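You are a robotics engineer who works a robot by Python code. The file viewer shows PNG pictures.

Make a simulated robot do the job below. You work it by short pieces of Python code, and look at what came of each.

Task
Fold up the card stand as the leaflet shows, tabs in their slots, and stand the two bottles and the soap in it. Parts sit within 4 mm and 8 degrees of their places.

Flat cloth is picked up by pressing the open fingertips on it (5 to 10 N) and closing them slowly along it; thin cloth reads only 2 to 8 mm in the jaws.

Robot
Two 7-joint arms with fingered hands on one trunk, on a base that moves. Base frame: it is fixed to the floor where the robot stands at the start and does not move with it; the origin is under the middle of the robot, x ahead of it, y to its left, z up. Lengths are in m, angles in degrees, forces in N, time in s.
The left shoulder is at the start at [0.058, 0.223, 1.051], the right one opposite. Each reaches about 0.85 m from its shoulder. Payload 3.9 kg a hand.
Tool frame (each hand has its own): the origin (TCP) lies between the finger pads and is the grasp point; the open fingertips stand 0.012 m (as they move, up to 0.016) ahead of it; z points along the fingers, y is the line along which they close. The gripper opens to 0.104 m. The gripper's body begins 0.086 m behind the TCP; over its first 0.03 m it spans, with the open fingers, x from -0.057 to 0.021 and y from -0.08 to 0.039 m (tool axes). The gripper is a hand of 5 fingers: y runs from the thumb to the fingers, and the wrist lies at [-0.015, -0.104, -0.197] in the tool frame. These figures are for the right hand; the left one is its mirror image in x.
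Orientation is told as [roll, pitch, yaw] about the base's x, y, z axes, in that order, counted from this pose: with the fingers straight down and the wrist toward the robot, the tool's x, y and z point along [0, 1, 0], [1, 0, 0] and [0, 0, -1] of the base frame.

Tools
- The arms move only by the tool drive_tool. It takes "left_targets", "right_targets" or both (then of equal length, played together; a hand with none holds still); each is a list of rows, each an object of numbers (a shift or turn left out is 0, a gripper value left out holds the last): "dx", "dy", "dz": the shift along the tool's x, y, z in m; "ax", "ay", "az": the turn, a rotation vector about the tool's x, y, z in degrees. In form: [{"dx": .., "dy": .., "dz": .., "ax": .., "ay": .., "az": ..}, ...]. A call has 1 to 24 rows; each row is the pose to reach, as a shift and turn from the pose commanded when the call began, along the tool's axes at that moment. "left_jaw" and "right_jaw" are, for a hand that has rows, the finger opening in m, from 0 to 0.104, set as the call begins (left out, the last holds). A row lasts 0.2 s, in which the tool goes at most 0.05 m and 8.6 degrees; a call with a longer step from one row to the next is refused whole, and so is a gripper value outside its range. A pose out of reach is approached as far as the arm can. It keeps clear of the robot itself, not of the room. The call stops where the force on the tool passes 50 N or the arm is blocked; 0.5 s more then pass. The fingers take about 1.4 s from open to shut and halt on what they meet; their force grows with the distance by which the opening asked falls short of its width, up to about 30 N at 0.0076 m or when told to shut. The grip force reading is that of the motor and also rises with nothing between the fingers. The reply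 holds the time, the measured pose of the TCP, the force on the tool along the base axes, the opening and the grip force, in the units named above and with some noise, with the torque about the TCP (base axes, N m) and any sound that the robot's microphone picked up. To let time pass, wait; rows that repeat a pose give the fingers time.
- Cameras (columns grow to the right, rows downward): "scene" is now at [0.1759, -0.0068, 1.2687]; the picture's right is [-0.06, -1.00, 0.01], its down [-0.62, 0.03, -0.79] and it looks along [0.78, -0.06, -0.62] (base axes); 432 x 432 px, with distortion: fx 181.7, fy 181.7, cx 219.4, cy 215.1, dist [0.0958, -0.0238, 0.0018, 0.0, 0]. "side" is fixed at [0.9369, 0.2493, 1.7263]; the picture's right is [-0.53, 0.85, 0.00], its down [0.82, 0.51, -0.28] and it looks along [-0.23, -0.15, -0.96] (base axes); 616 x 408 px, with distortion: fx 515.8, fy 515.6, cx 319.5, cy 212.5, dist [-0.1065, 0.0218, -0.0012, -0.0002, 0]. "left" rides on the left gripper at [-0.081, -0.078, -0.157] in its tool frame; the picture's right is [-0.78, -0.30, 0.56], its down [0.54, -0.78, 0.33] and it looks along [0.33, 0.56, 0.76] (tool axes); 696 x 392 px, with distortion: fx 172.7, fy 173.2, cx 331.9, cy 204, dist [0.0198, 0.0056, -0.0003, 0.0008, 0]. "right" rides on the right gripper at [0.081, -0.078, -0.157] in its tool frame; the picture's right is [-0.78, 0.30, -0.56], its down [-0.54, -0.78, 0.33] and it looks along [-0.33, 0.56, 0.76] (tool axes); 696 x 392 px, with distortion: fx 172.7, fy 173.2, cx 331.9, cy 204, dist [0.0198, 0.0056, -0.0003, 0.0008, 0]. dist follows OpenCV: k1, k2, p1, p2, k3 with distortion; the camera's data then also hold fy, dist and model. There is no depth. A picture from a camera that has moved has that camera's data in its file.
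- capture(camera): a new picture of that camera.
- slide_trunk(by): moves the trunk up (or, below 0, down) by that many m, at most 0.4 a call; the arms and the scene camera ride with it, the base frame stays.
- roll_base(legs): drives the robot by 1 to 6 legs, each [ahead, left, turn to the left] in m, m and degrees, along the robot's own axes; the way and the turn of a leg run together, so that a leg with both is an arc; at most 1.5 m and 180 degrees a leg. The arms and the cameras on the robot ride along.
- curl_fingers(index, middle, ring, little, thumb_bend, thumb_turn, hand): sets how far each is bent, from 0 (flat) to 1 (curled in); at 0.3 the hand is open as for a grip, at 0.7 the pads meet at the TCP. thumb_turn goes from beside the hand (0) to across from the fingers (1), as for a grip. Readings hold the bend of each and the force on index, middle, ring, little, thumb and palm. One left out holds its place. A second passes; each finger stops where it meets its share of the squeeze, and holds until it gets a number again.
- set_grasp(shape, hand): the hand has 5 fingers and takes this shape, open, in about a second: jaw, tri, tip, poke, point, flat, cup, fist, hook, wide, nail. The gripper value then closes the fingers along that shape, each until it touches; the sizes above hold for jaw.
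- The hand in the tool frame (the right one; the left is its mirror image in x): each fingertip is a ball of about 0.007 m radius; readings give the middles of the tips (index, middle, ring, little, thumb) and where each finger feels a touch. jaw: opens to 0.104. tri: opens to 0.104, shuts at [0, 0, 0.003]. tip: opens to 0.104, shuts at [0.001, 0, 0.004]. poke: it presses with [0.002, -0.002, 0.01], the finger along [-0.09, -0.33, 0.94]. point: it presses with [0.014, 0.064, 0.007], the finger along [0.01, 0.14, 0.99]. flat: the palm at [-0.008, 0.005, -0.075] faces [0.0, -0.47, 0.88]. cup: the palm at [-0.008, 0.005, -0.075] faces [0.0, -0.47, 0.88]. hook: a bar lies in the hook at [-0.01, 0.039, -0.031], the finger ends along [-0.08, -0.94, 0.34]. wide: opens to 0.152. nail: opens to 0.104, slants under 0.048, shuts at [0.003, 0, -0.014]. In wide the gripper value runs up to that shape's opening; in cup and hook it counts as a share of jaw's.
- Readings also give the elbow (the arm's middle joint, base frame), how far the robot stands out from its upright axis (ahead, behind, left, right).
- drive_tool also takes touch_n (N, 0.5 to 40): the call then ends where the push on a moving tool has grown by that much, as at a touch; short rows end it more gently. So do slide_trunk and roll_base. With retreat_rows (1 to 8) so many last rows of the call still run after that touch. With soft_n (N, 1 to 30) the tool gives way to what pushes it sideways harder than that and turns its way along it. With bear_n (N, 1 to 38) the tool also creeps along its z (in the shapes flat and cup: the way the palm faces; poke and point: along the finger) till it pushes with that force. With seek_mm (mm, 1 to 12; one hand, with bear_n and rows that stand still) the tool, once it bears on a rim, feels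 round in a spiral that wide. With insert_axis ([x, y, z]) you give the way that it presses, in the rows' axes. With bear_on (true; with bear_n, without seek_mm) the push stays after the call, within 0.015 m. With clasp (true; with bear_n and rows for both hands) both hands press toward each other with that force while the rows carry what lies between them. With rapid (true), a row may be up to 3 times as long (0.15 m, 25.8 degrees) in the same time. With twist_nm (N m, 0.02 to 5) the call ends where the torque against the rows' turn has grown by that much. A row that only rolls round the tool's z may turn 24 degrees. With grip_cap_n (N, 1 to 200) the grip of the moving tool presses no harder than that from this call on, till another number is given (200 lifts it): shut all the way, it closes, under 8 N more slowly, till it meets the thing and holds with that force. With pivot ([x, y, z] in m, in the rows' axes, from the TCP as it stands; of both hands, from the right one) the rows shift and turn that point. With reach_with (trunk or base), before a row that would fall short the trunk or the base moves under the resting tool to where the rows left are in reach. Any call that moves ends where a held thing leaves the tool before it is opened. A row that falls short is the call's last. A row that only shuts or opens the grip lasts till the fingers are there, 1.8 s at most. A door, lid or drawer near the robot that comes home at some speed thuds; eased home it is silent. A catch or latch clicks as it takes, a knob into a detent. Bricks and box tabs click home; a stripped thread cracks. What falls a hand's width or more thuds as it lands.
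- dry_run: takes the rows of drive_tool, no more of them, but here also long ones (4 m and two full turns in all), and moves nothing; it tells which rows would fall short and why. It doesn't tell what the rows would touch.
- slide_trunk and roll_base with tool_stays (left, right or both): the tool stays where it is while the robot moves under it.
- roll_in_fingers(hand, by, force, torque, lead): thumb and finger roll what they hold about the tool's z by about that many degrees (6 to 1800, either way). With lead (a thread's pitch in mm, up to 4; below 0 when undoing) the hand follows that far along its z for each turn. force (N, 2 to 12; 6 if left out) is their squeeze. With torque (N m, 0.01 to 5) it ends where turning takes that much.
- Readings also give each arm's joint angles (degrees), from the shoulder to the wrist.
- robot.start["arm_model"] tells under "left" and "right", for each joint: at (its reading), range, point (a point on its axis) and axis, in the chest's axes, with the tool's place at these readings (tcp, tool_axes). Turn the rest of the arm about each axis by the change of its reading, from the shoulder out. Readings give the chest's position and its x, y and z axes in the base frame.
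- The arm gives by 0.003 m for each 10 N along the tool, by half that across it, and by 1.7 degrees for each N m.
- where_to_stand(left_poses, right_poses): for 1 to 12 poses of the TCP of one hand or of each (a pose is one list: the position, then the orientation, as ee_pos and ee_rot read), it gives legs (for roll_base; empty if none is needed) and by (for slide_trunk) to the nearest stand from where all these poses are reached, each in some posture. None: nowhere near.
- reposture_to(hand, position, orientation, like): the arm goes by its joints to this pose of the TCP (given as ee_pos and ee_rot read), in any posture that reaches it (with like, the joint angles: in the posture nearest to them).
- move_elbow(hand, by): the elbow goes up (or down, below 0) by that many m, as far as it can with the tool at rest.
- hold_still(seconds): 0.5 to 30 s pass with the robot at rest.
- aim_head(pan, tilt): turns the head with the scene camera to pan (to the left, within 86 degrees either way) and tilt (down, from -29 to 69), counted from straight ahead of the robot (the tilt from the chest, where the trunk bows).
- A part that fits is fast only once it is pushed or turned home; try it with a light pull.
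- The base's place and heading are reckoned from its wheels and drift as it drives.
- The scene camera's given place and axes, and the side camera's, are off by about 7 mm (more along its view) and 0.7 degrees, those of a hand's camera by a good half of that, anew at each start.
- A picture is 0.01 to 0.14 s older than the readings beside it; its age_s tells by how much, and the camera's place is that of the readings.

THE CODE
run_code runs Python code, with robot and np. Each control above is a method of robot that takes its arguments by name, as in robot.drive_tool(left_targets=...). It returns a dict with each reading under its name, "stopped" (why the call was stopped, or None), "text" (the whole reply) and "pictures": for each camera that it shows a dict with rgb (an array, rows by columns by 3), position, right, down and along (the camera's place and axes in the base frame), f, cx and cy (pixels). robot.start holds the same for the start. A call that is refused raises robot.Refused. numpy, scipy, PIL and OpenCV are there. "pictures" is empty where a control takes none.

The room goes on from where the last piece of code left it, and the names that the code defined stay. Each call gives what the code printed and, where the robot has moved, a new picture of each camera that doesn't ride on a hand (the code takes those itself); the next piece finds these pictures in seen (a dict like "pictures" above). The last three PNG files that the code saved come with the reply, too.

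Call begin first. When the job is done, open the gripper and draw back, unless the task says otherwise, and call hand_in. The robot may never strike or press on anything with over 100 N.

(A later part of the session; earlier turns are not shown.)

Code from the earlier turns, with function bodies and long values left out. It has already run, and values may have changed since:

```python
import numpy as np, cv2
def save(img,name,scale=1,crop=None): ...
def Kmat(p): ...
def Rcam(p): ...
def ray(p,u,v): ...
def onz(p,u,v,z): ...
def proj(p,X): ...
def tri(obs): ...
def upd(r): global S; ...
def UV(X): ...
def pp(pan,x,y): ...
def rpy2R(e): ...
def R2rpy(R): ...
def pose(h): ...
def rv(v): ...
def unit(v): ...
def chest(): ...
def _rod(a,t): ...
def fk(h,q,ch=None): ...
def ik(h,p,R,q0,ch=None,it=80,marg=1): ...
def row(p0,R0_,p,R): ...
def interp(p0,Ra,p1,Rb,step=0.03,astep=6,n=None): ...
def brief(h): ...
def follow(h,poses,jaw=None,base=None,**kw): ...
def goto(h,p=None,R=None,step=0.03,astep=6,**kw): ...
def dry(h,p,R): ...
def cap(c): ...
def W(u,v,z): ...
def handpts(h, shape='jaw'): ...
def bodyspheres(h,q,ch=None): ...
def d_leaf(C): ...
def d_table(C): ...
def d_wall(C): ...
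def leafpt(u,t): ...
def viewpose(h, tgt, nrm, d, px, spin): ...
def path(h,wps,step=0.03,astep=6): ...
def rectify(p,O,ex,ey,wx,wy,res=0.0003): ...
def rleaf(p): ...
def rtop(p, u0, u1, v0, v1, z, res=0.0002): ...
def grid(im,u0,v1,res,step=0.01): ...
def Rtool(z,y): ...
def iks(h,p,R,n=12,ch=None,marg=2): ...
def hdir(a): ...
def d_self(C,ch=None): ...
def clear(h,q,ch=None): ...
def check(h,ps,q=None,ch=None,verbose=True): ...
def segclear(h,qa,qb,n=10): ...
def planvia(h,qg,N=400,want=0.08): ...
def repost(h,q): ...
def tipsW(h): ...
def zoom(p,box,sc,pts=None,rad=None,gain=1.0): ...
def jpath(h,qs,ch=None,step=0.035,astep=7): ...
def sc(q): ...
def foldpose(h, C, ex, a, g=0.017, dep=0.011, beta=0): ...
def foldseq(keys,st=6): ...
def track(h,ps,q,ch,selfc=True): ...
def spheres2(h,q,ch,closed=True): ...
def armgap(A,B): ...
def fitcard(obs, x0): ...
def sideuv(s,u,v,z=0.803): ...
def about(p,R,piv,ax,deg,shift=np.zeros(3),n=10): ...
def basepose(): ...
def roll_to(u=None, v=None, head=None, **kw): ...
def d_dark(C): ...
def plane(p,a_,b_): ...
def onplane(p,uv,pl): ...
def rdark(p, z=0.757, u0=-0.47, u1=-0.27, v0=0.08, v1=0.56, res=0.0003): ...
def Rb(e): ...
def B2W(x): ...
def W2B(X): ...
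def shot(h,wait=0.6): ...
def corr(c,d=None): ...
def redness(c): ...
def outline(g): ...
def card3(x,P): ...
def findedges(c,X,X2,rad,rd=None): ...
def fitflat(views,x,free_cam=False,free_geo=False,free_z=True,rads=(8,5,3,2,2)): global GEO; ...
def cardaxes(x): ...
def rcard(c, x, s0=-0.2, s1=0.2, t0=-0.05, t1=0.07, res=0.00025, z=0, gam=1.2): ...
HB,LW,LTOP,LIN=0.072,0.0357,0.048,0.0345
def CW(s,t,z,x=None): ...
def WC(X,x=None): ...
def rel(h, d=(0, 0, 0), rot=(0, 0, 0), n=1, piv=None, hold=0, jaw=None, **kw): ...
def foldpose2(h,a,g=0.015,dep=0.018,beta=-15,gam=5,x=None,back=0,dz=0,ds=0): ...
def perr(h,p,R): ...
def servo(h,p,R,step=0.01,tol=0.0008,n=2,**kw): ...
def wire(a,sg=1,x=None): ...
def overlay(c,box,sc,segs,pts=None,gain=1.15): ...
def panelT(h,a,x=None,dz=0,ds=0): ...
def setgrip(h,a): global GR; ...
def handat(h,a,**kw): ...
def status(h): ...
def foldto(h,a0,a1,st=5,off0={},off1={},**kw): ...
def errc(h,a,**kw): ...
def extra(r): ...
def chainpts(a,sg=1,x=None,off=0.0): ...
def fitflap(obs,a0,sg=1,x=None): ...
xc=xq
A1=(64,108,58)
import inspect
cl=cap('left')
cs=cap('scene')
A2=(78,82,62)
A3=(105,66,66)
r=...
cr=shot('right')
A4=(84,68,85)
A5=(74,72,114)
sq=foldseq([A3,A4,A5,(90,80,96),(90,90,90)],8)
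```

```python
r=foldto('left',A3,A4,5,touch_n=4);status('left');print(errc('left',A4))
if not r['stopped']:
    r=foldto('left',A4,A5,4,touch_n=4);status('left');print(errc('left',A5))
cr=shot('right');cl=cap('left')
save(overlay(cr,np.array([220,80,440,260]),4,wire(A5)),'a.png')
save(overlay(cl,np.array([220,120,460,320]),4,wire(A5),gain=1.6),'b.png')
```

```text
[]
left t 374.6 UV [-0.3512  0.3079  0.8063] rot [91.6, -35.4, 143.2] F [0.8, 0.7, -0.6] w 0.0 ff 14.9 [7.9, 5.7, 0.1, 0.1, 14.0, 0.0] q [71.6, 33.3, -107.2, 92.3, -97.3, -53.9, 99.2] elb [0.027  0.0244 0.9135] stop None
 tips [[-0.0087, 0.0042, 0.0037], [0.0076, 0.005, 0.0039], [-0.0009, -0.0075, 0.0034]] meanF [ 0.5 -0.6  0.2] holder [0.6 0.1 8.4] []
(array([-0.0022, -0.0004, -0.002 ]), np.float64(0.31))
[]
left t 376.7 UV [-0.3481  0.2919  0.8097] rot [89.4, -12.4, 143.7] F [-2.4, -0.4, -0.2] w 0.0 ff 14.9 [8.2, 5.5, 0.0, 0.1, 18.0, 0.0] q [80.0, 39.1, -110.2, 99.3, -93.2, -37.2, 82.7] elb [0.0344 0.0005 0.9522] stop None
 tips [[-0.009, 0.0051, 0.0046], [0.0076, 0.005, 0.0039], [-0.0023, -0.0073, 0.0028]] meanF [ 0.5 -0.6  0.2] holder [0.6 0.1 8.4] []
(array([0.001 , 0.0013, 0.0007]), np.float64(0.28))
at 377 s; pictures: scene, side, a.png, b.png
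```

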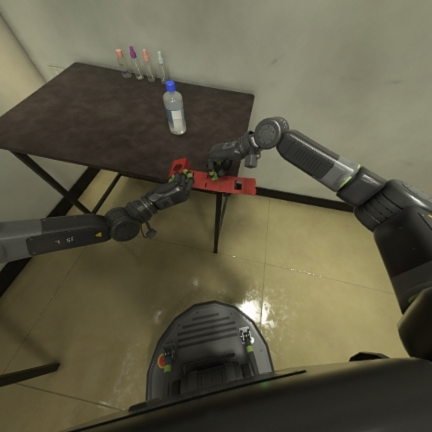

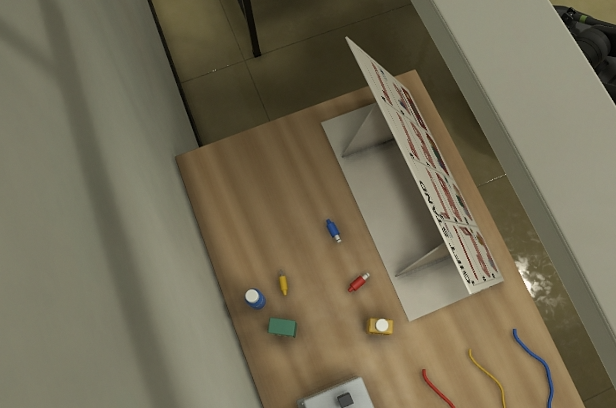

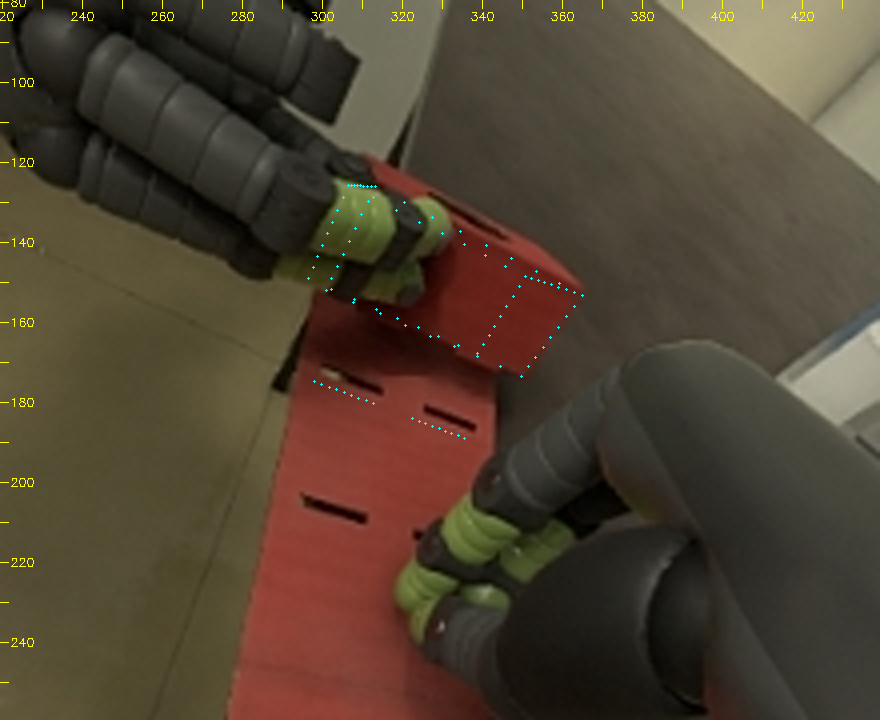

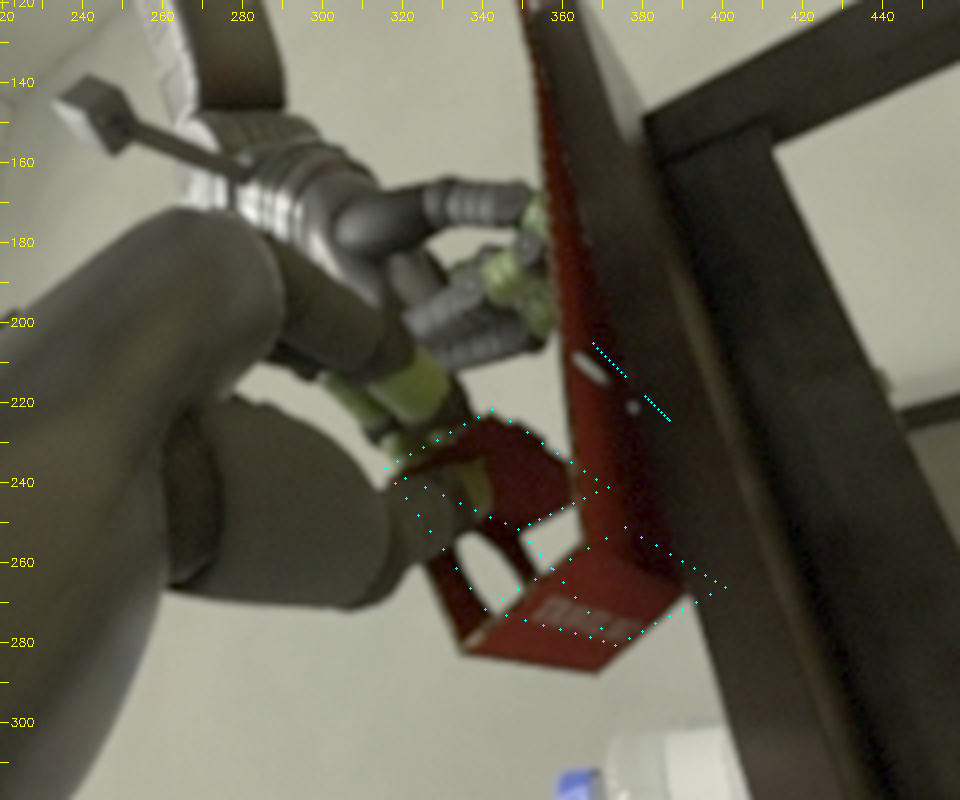

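```python
A6=(90,80,96)
r=foldto('left',A5,A6,4,touch_n=4);upd(robot.hold_still(seconds=0.6));status('left');print(errc('left',A6))
cr=shot('right');cl=cap('left')
save(overlay(cr,np.array([260,110,380,230]),8,wire(A6)),'a.png')
save(overlay(cl,np.array([280,160,440,320]),6,wire(A6),gain=1.6),'b.png')
```

```text
[]
left t 379.9 UV [-0.3529  0.3078  0.7912] rot [88.6, -6.1, 143.9] F [0.2, 1.4, 0.7] w 0.0 ff 14.9 [7.7, 5.5, 0.1, 0.1, 13.6, 0.0] q [79.0, 36.7, -109.6, 98.9, -88.2, -33.0, 73.1] elb [0.0258 0.0066 0.9464] stop None
 tips [[-0.0094, 0.0047, 0.0049], [0.009, 0.005, 0.0037], [-0.0004, -0.0057, 0.0032]] meanF [0.3 0.5 0.2] holder [ 0.8 -0.7  8.2] []
(array([ 0.0008, -0.0021, -0.0004]), np.float64(0.33))
at 381 s; pictures: scene, side, a.png, b.png
```

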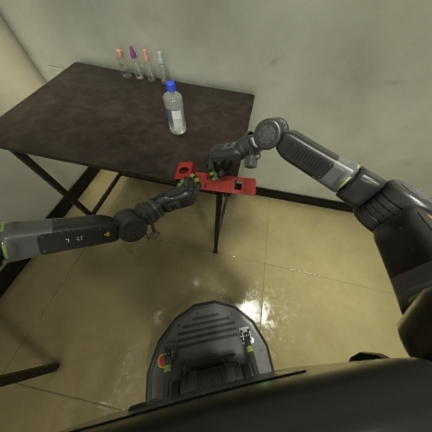

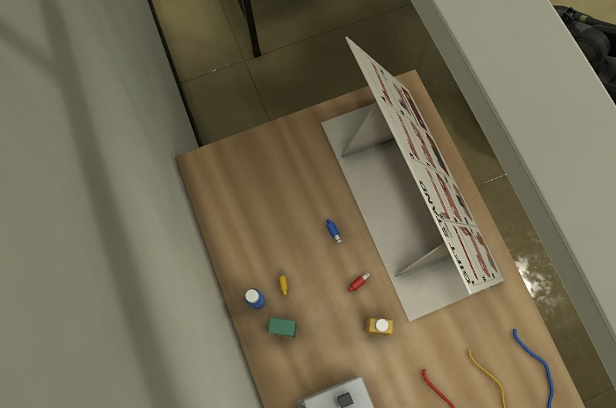

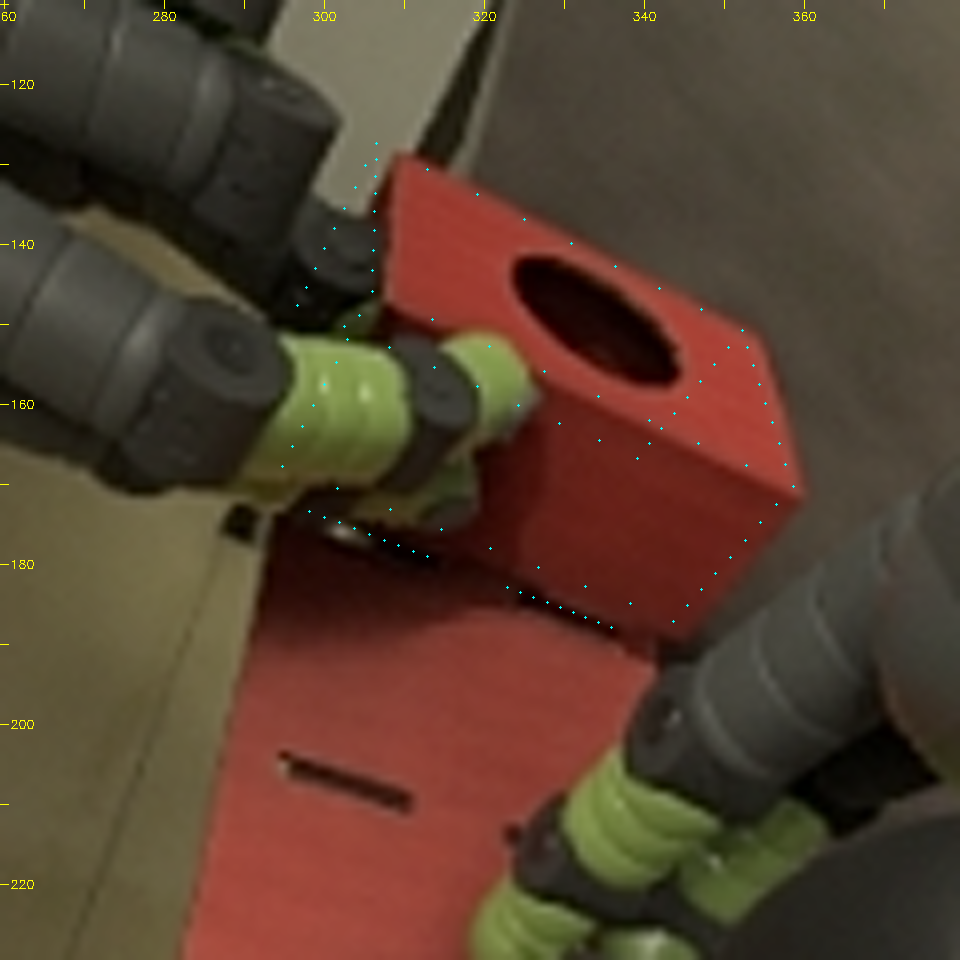

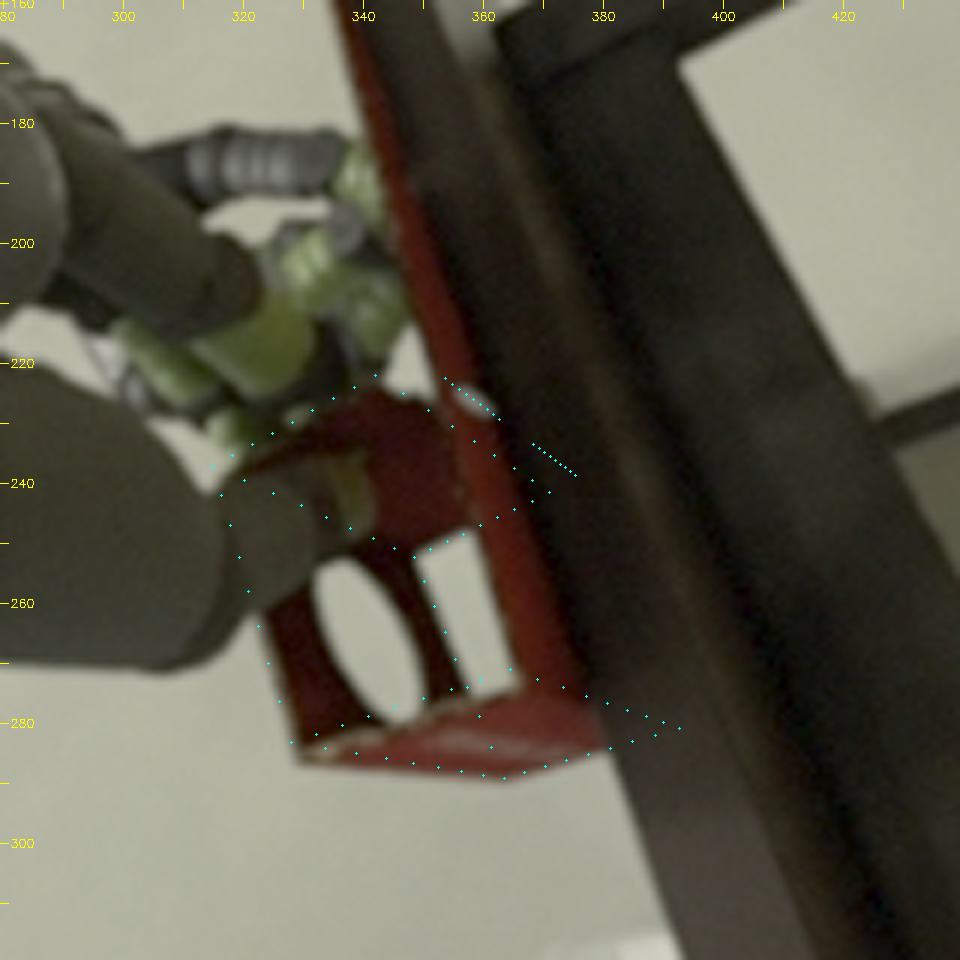

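```python
save(zoom(corr(cr),(285,155,355,205),14,gain=1.7),'c.png')
A7=(90,85,93)
r=foldto('left',A6,A7,2,touch_n=3);upd(robot.hold_still(seconds=0.6));status('left');print(errc('left',A7))
cr=shot('right');cl=cap('left')
save(zoom(corr(cr),(285,155,355,205),14,gain=1.7),'a.png')
save(overlay(cl,np.array([300,190,400,300]),9,wire(A7),gain=1.8),'b.png')
print([WC(p_).round(4) for p_ in tipsW('left')])
```

```text
[]
left t 382.3 UV [-0.3517  0.3094  0.7876] rot [88.7, -4.3, 144.5] F [-0.2, -0.4, 0.0] w 0.0 ff 15.1 [8.3, 5.4, 0.1, 0.0, 13.8, 0.1] q [78.7, 36.7, -109.2, 99.4, -86.0, -32.0, 69.2] elb [0.0236 0.0094 0.9478] stop None
 tips [[-0.0101, 0.0056, 0.0038], [0.0095, 0.0048, 0.0043], [0.0004, -0.0059, 0.0038]] meanF [-0.1 -0.5 -0.2] holder [ 0.7 -0.7  8.3] []
(array([-0.0005, -0.0008,  0.0002]), np.float64(0.45))
[array([0.0152, 0.0172, 0.0172]), array([0.0173, 0.0161, 0.0367]), array([0.0334, 0.0842, 0.0518]), array([0.0361, 0.0896, 0.0647]), array([0.028 , 0.0163, 0.026 ])]
at 383 s; pictures: scene, side, c.png, a.png, b.png
```

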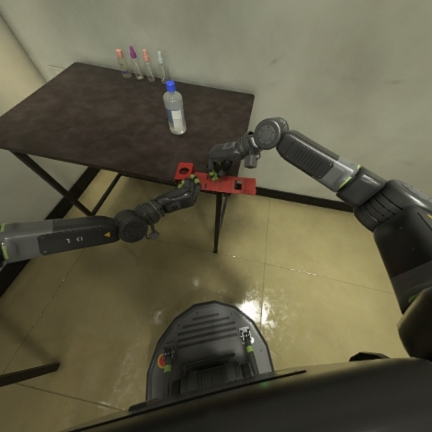

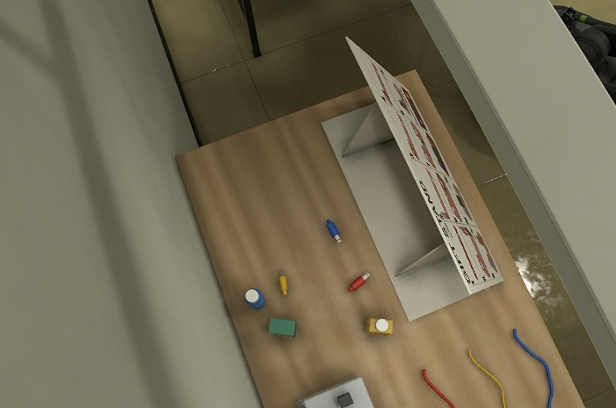

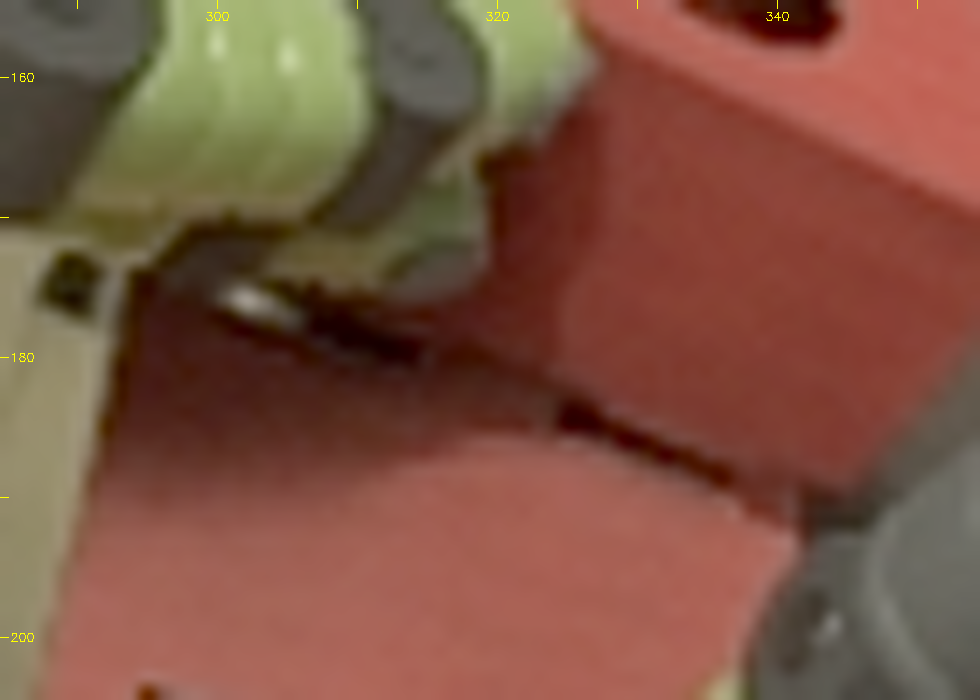

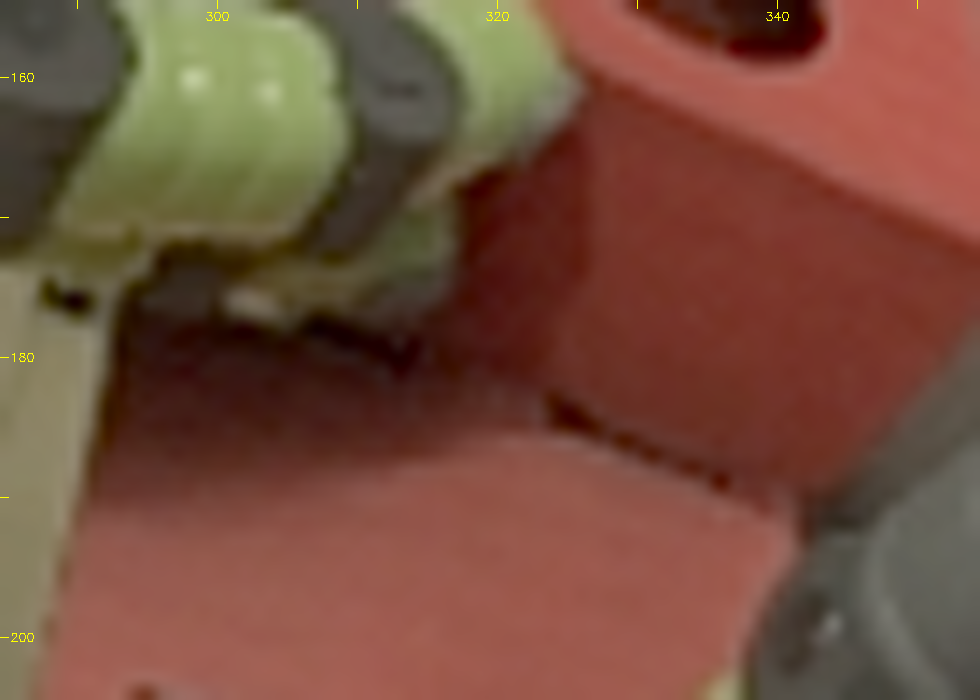

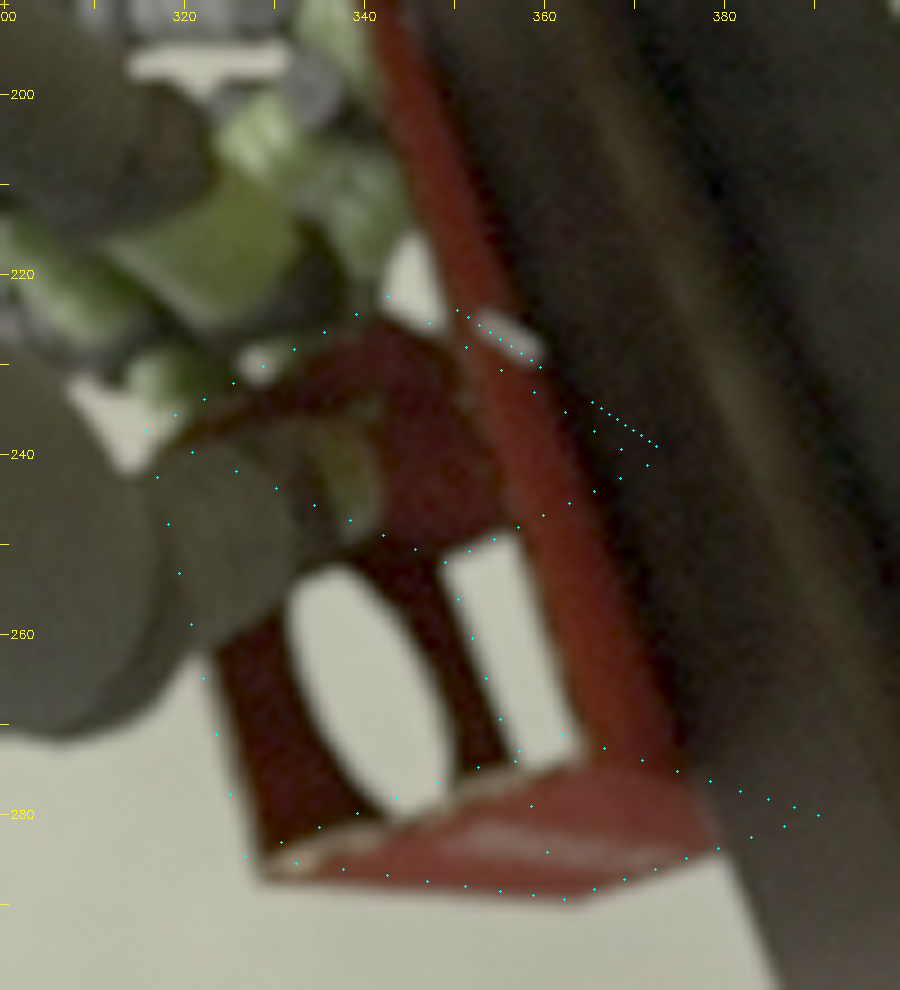

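```python
def look2(A=None):
    global cr,cl
    cr=shot('right');cl=cap('left')
    save(zoom(corr(cr),(285,155,355,205),14,gain=1.7),'a.png')
    save(zoom(corr(cl),(320,195,390,285),11,gain=1.8),'b.png')
    status('left');print('tcp',WC(pose('left')[0]).round(4),[WC(p_).round(4) for p_ in np.array(tipsW('left'))[[0,1,4]]])
r=rel('left',(0,0,-0.0025),n=3,hold=2,touch_n=4);extra(r);look2()
```

```text
[]
left t 384.7 UV [-0.351   0.3082  0.7861] rot [88.8, -4.3, 144.5] F [-0.2, -0.7, -0.4] w 0.0 ff 15.1 [8.1, 5.8, 0.1, 0.0, 13.9, 0.0] q [78.4, 36.6, -109.3, 99.0, -86.5, -32.3, 69.5] elb [0.0255 0.0088 0.9464] stop None
 tips [[-0.0101, 0.0056, 0.0038], [0.0095, 0.0048, 0.0043], [-0.0004, -0.0066, 0.0034]] meanF [-0.2 -0.3 -0.1] holder [ 0.9 -0.4  8.2] []
tcp [0.0229 0.0208 0.0254] [array([0.0163, 0.0178, 0.0157]), array([0.0185, 0.0167, 0.0352]), array([0.0292, 0.0169, 0.0245])]
at 385 s; pictures: scene, side, a.png, b.png
```

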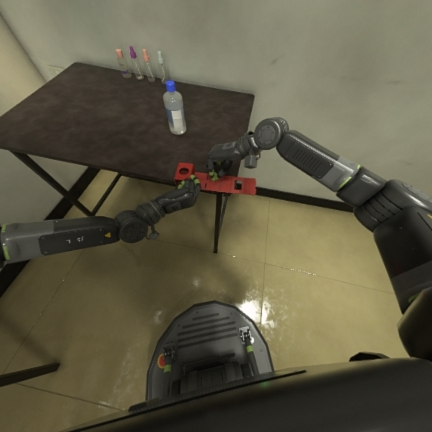

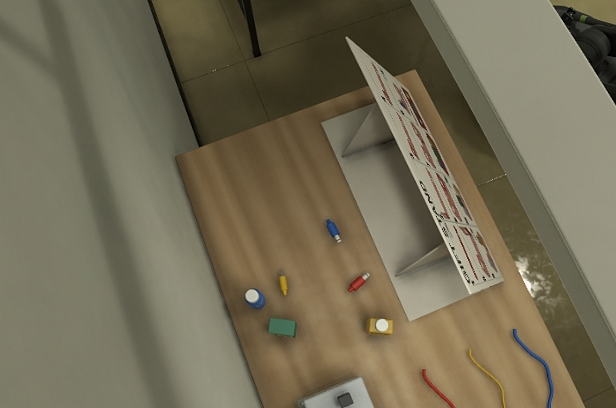

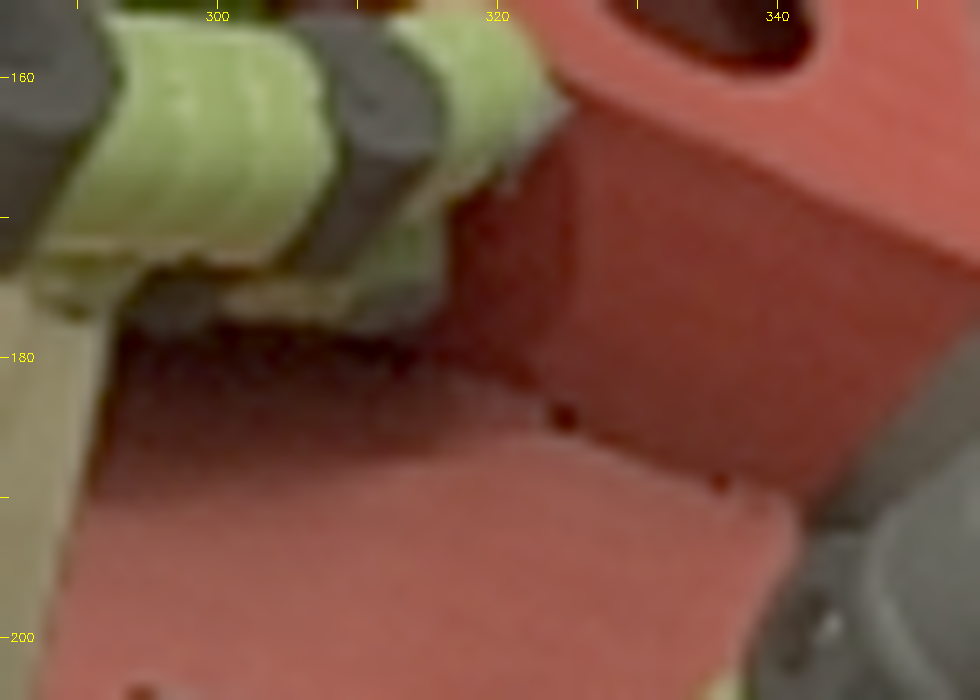

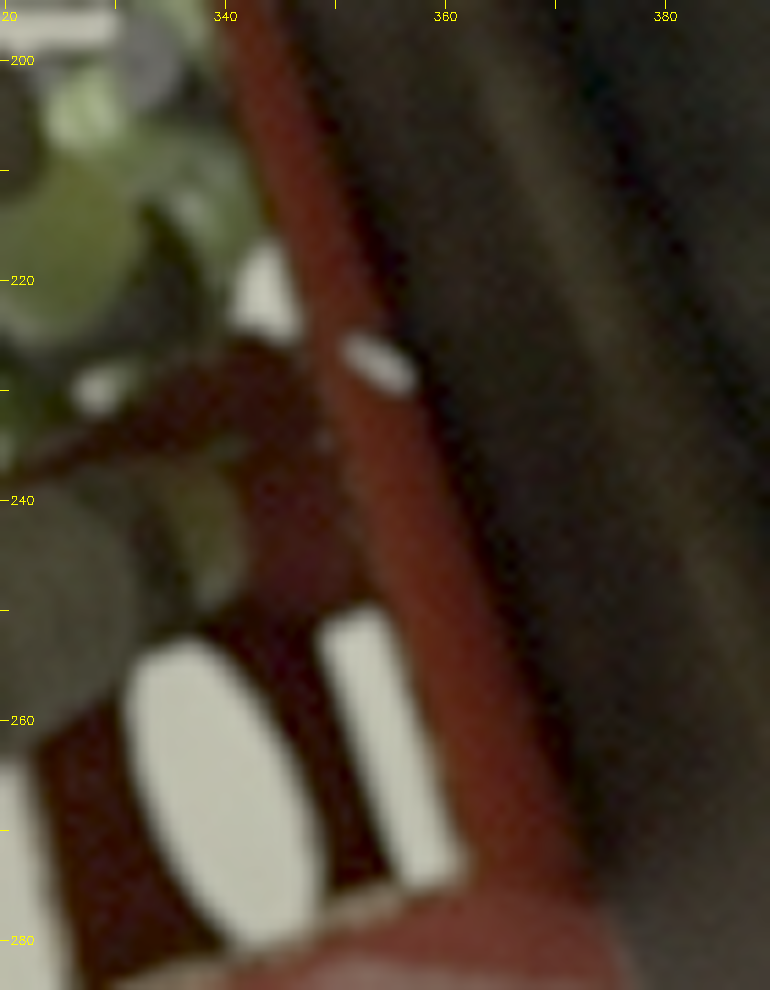

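```python
for c in (cr,cl):
    c2=corr(c);P=WC(c2['position']);print(P.round(4),'dir to near slot',unit(np.array([0.024,0.018,0])-P).round(3),'far',unit(np.array([0.024,-0.018,0])-P).round(3))
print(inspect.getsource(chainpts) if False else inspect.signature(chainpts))
print({k:WC(v).round(4) for k,v in chainpts((90,88,92),1,None,0.001).items()})
save(overlay(cr,np.array([285,115,370,205]),11,wire((90,87,92))),'a.png')
```

```text
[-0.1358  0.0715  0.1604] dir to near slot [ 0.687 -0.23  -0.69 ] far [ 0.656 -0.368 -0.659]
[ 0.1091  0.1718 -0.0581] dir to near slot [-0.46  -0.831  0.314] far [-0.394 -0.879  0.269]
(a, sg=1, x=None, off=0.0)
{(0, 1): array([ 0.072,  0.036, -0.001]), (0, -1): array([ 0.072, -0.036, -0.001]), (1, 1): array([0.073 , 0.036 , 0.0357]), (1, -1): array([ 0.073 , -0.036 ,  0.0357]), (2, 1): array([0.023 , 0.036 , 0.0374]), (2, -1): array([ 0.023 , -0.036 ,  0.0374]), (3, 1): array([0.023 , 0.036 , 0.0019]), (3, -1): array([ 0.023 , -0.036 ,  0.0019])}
at 385 s; pictures: a.png
```

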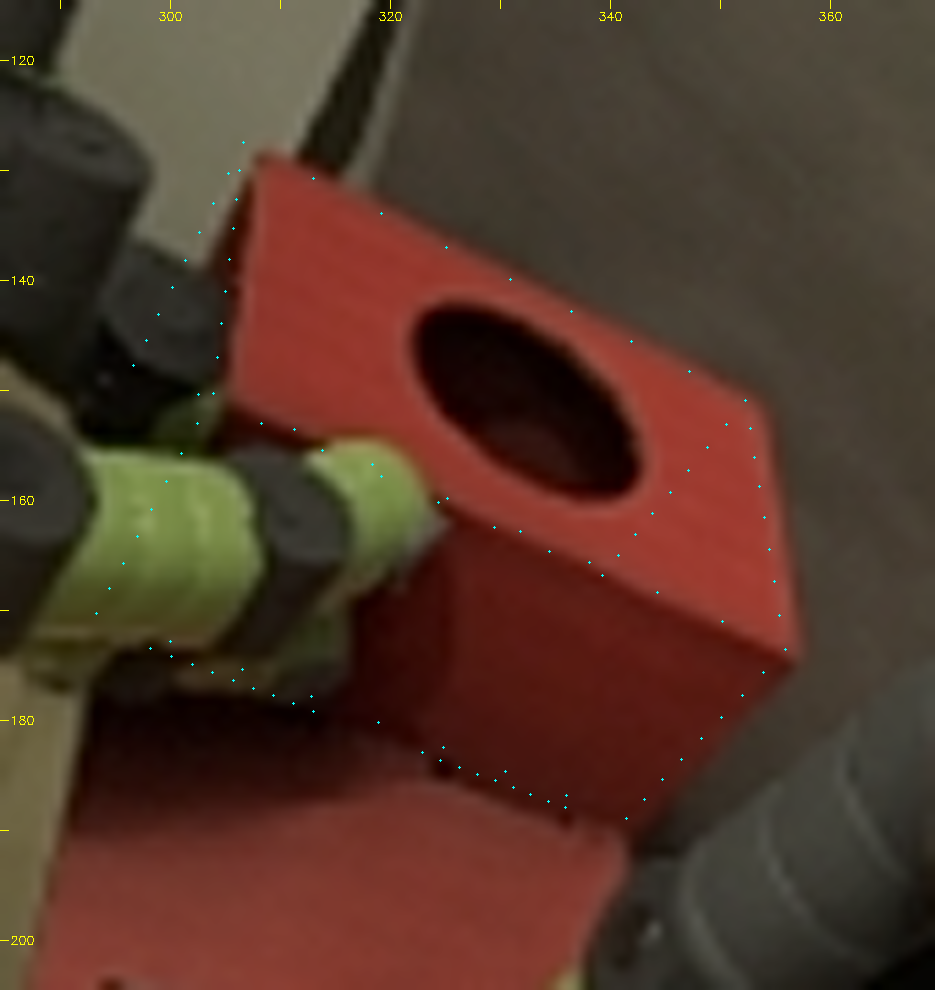

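```python
es,et=cardaxes(xc)
r=rel('left',es*0.0008-et*0.0004+np.array([0,0,-0.003]),n=4,hold=2,touch_n=6);extra(r);look2()
```

```text
['heard: click, click']
left t 386.7 UV [-0.3499  0.3071  0.7832] rot [88.7, -4.3, 144.4] F [0.3, 0.6, 2.1] w 0.0 ff 14.7 [8.3, 6.1, 0.1, 0.0, 14.0, 0.0] q [78.2, 36.5, -109.4, 98.6, -87.1, -32.5, 70.0] elb [0.0251 0.0058 0.945 ] stop None
 tips [[-0.0101, 0.0056, 0.0038], [0.0083, 0.0064, 0.0041], [-0.0004, -0.0055, 0.003]] meanF [-0.6 -0.1  2.3] holder [ 0.9 -0.5  7.8] []
tcp [0.0241 0.0219 0.0225] [array([0.0175, 0.0188, 0.0128]), array([0.018 , 0.0181, 0.0312]), array([0.0293, 0.0184, 0.0216])]
at 387 s; pictures: scene, side, a.png, b.png
```

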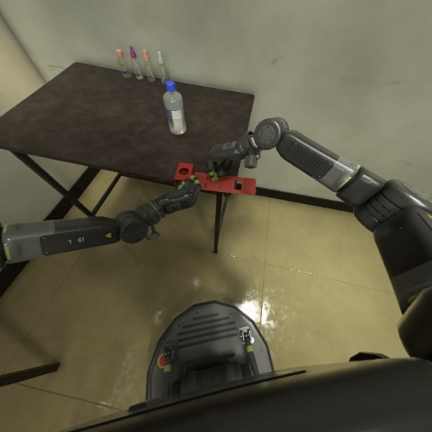

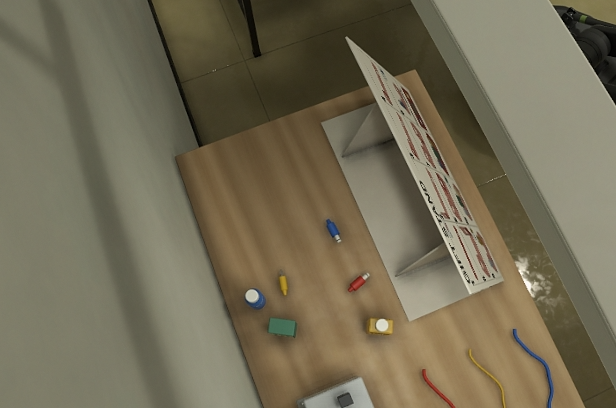

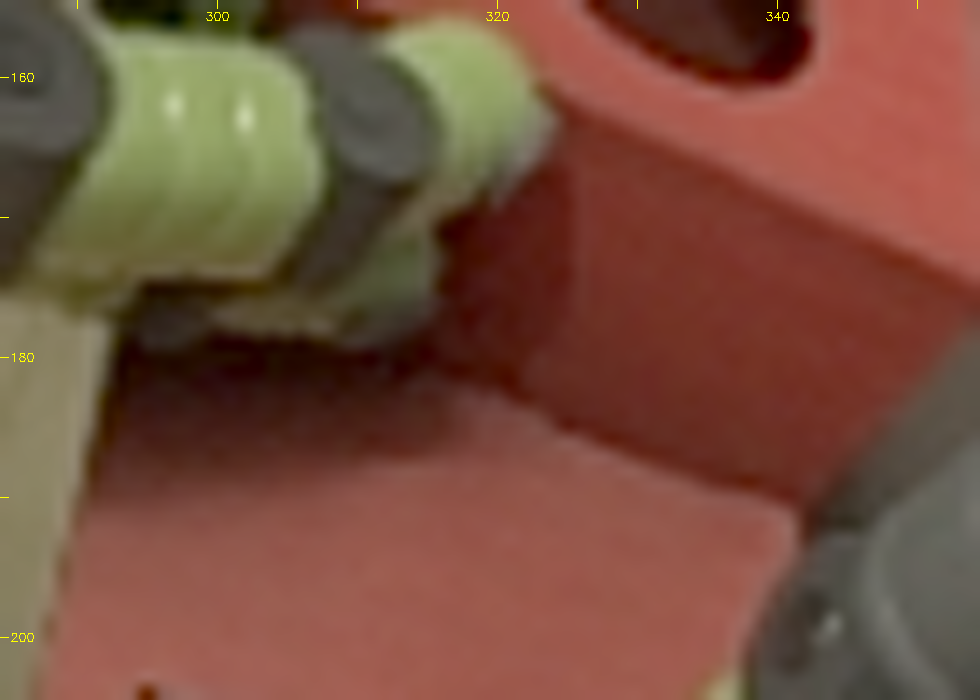

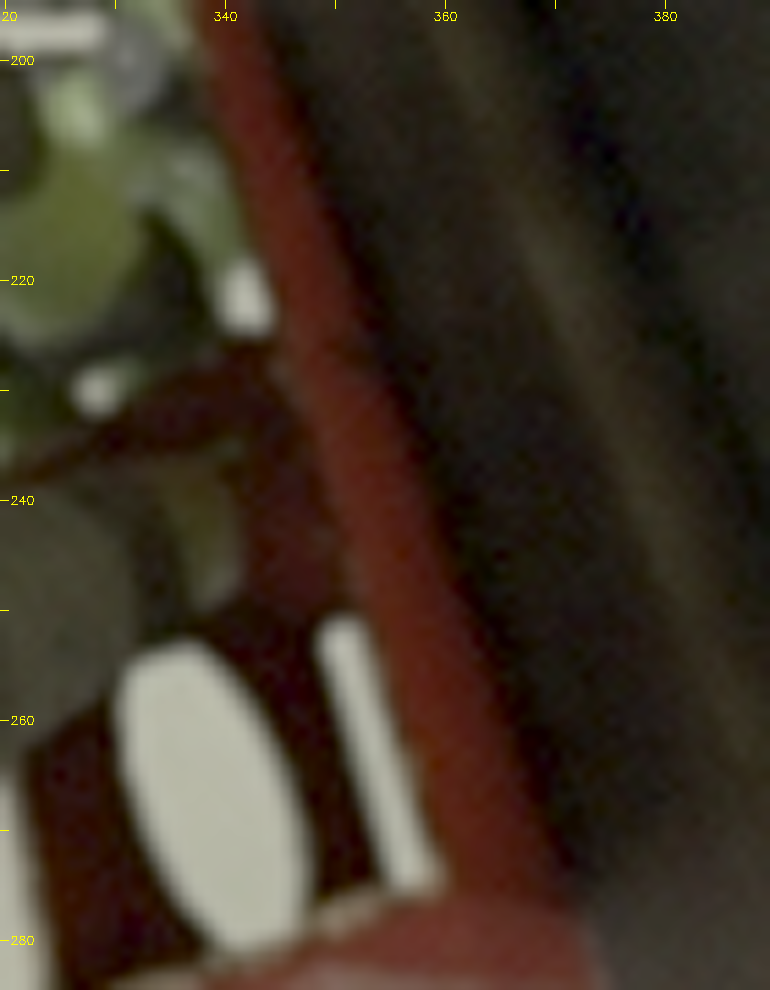

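```python
r=rel('left',np.array([0,0,-0.0015]),n=3,hold=3,touch_n=6);extra(r);look2()
save(overlay(cr,np.array([285,115,370,205]),11,wire((90,90,90))),'c.png')
```

```text
[]
left t 388.8 UV [-0.3503  0.3074  0.783 ] rot [89.0, -4.5, 144.4] F [-0.9, 0.6, 4.3] w 0.0 ff 14.9 [8.4, 6.9, 0.0, 0.0, 14.3, 0.0] q [78.1, 36.3, -109.4, 98.3, -87.4, -32.6, 70.2] elb [0.023  0.0115 0.9449] stop None
 tips [[-0.009, 0.0047, 0.0038], [0.0083, 0.005, 0.0044], [0.0003, -0.0071, 0.0028]] meanF [-0.8 -0.4  4.5] holder [ 1.1 -0.9  8. ] []
tcp [0.0238 0.0214 0.0223] [array([0.0181, 0.0183, 0.0137]), array([0.019 , 0.0173, 0.0309]), array([0.0306, 0.018 , 0.022 ])]
at 389 s; pictures: scene, side, a.png, b.png, c.png
```

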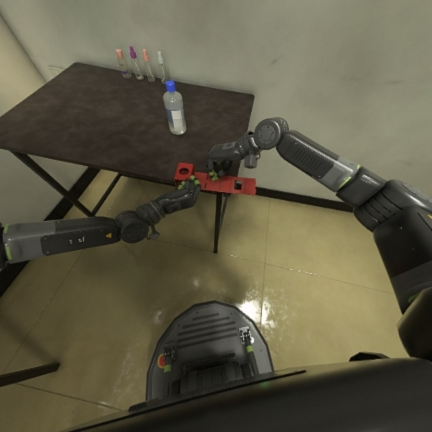

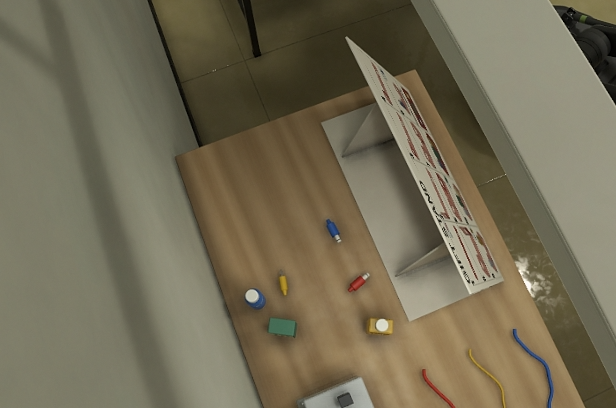

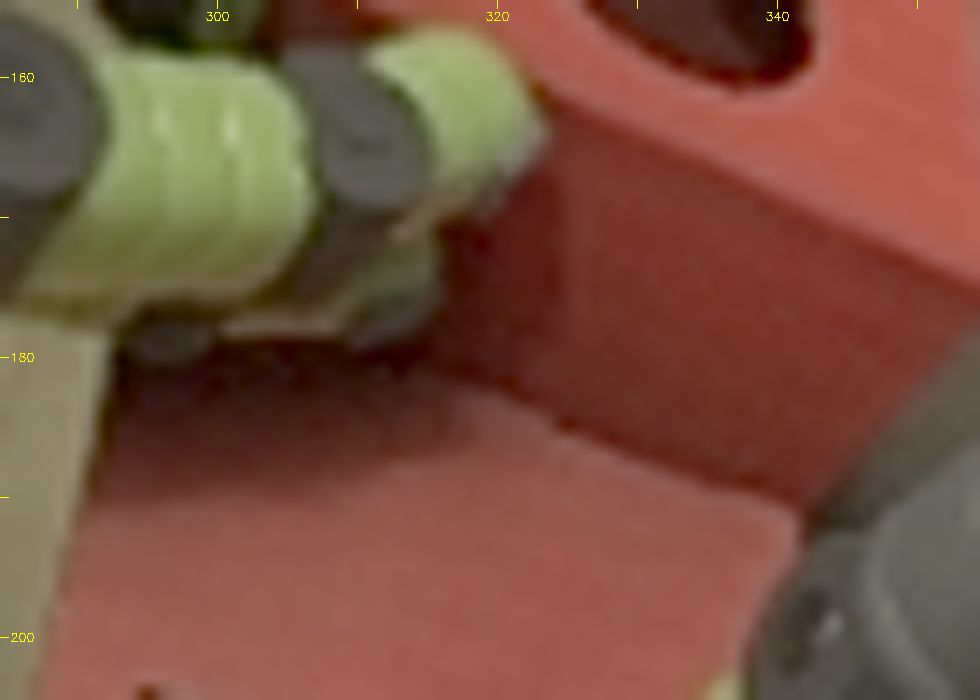

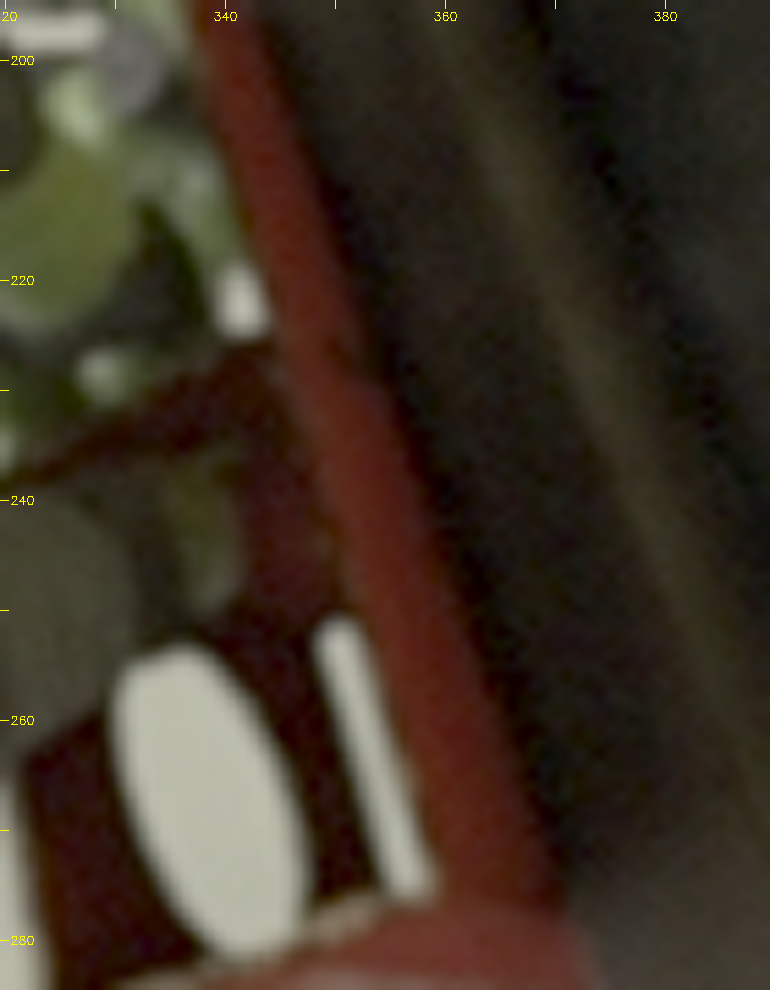

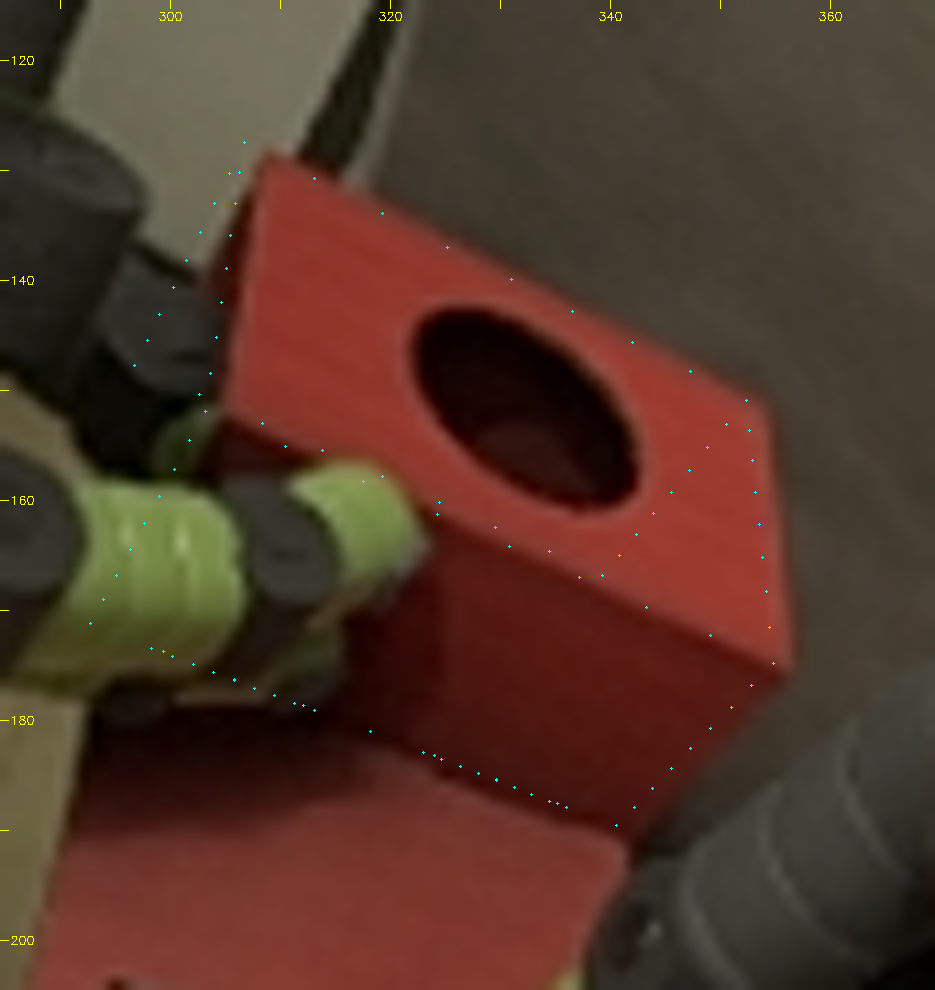

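```python
r=rel('left',(0,0,0),n=1,hold=3,jaw=0.012);extra(r);look2()
save(overlay(cr,np.array([285,115,370,205]),11,wire((90,90,90))),'c.png')
```

```text
[]
left t 392.2 UV [-0.3499  0.3074  0.783 ] rot [89.0, -4.5, 144.4] F [-0.3, 0.3, 0.0] w 0.0106 ff 0.0 [0.0, 0.0, 0.0, 0.1, 0.0, 0.1] q [78.0, 36.4, -109.3, 98.5, -87.3, -32.6, 70.0] elb [0.0245 0.0097 0.9414] stop None
 tips [[-0.0077, 0.013, 0.0044], [0.0081, 0.0129, 0.0039], [-0.0003, -0.0144, 0.0033]] meanF [ 0.1 -0.2  0.2] holder [ 0.8 -0.7  7.7] []
tcp [0.0239 0.0218 0.0223] [array([0.01  , 0.0187, 0.0156]), array([0.0113, 0.0189, 0.0313]), array([0.0379, 0.0173, 0.0208])]
at 392 s; pictures: scene, side, a.png, b.png, c.png
```

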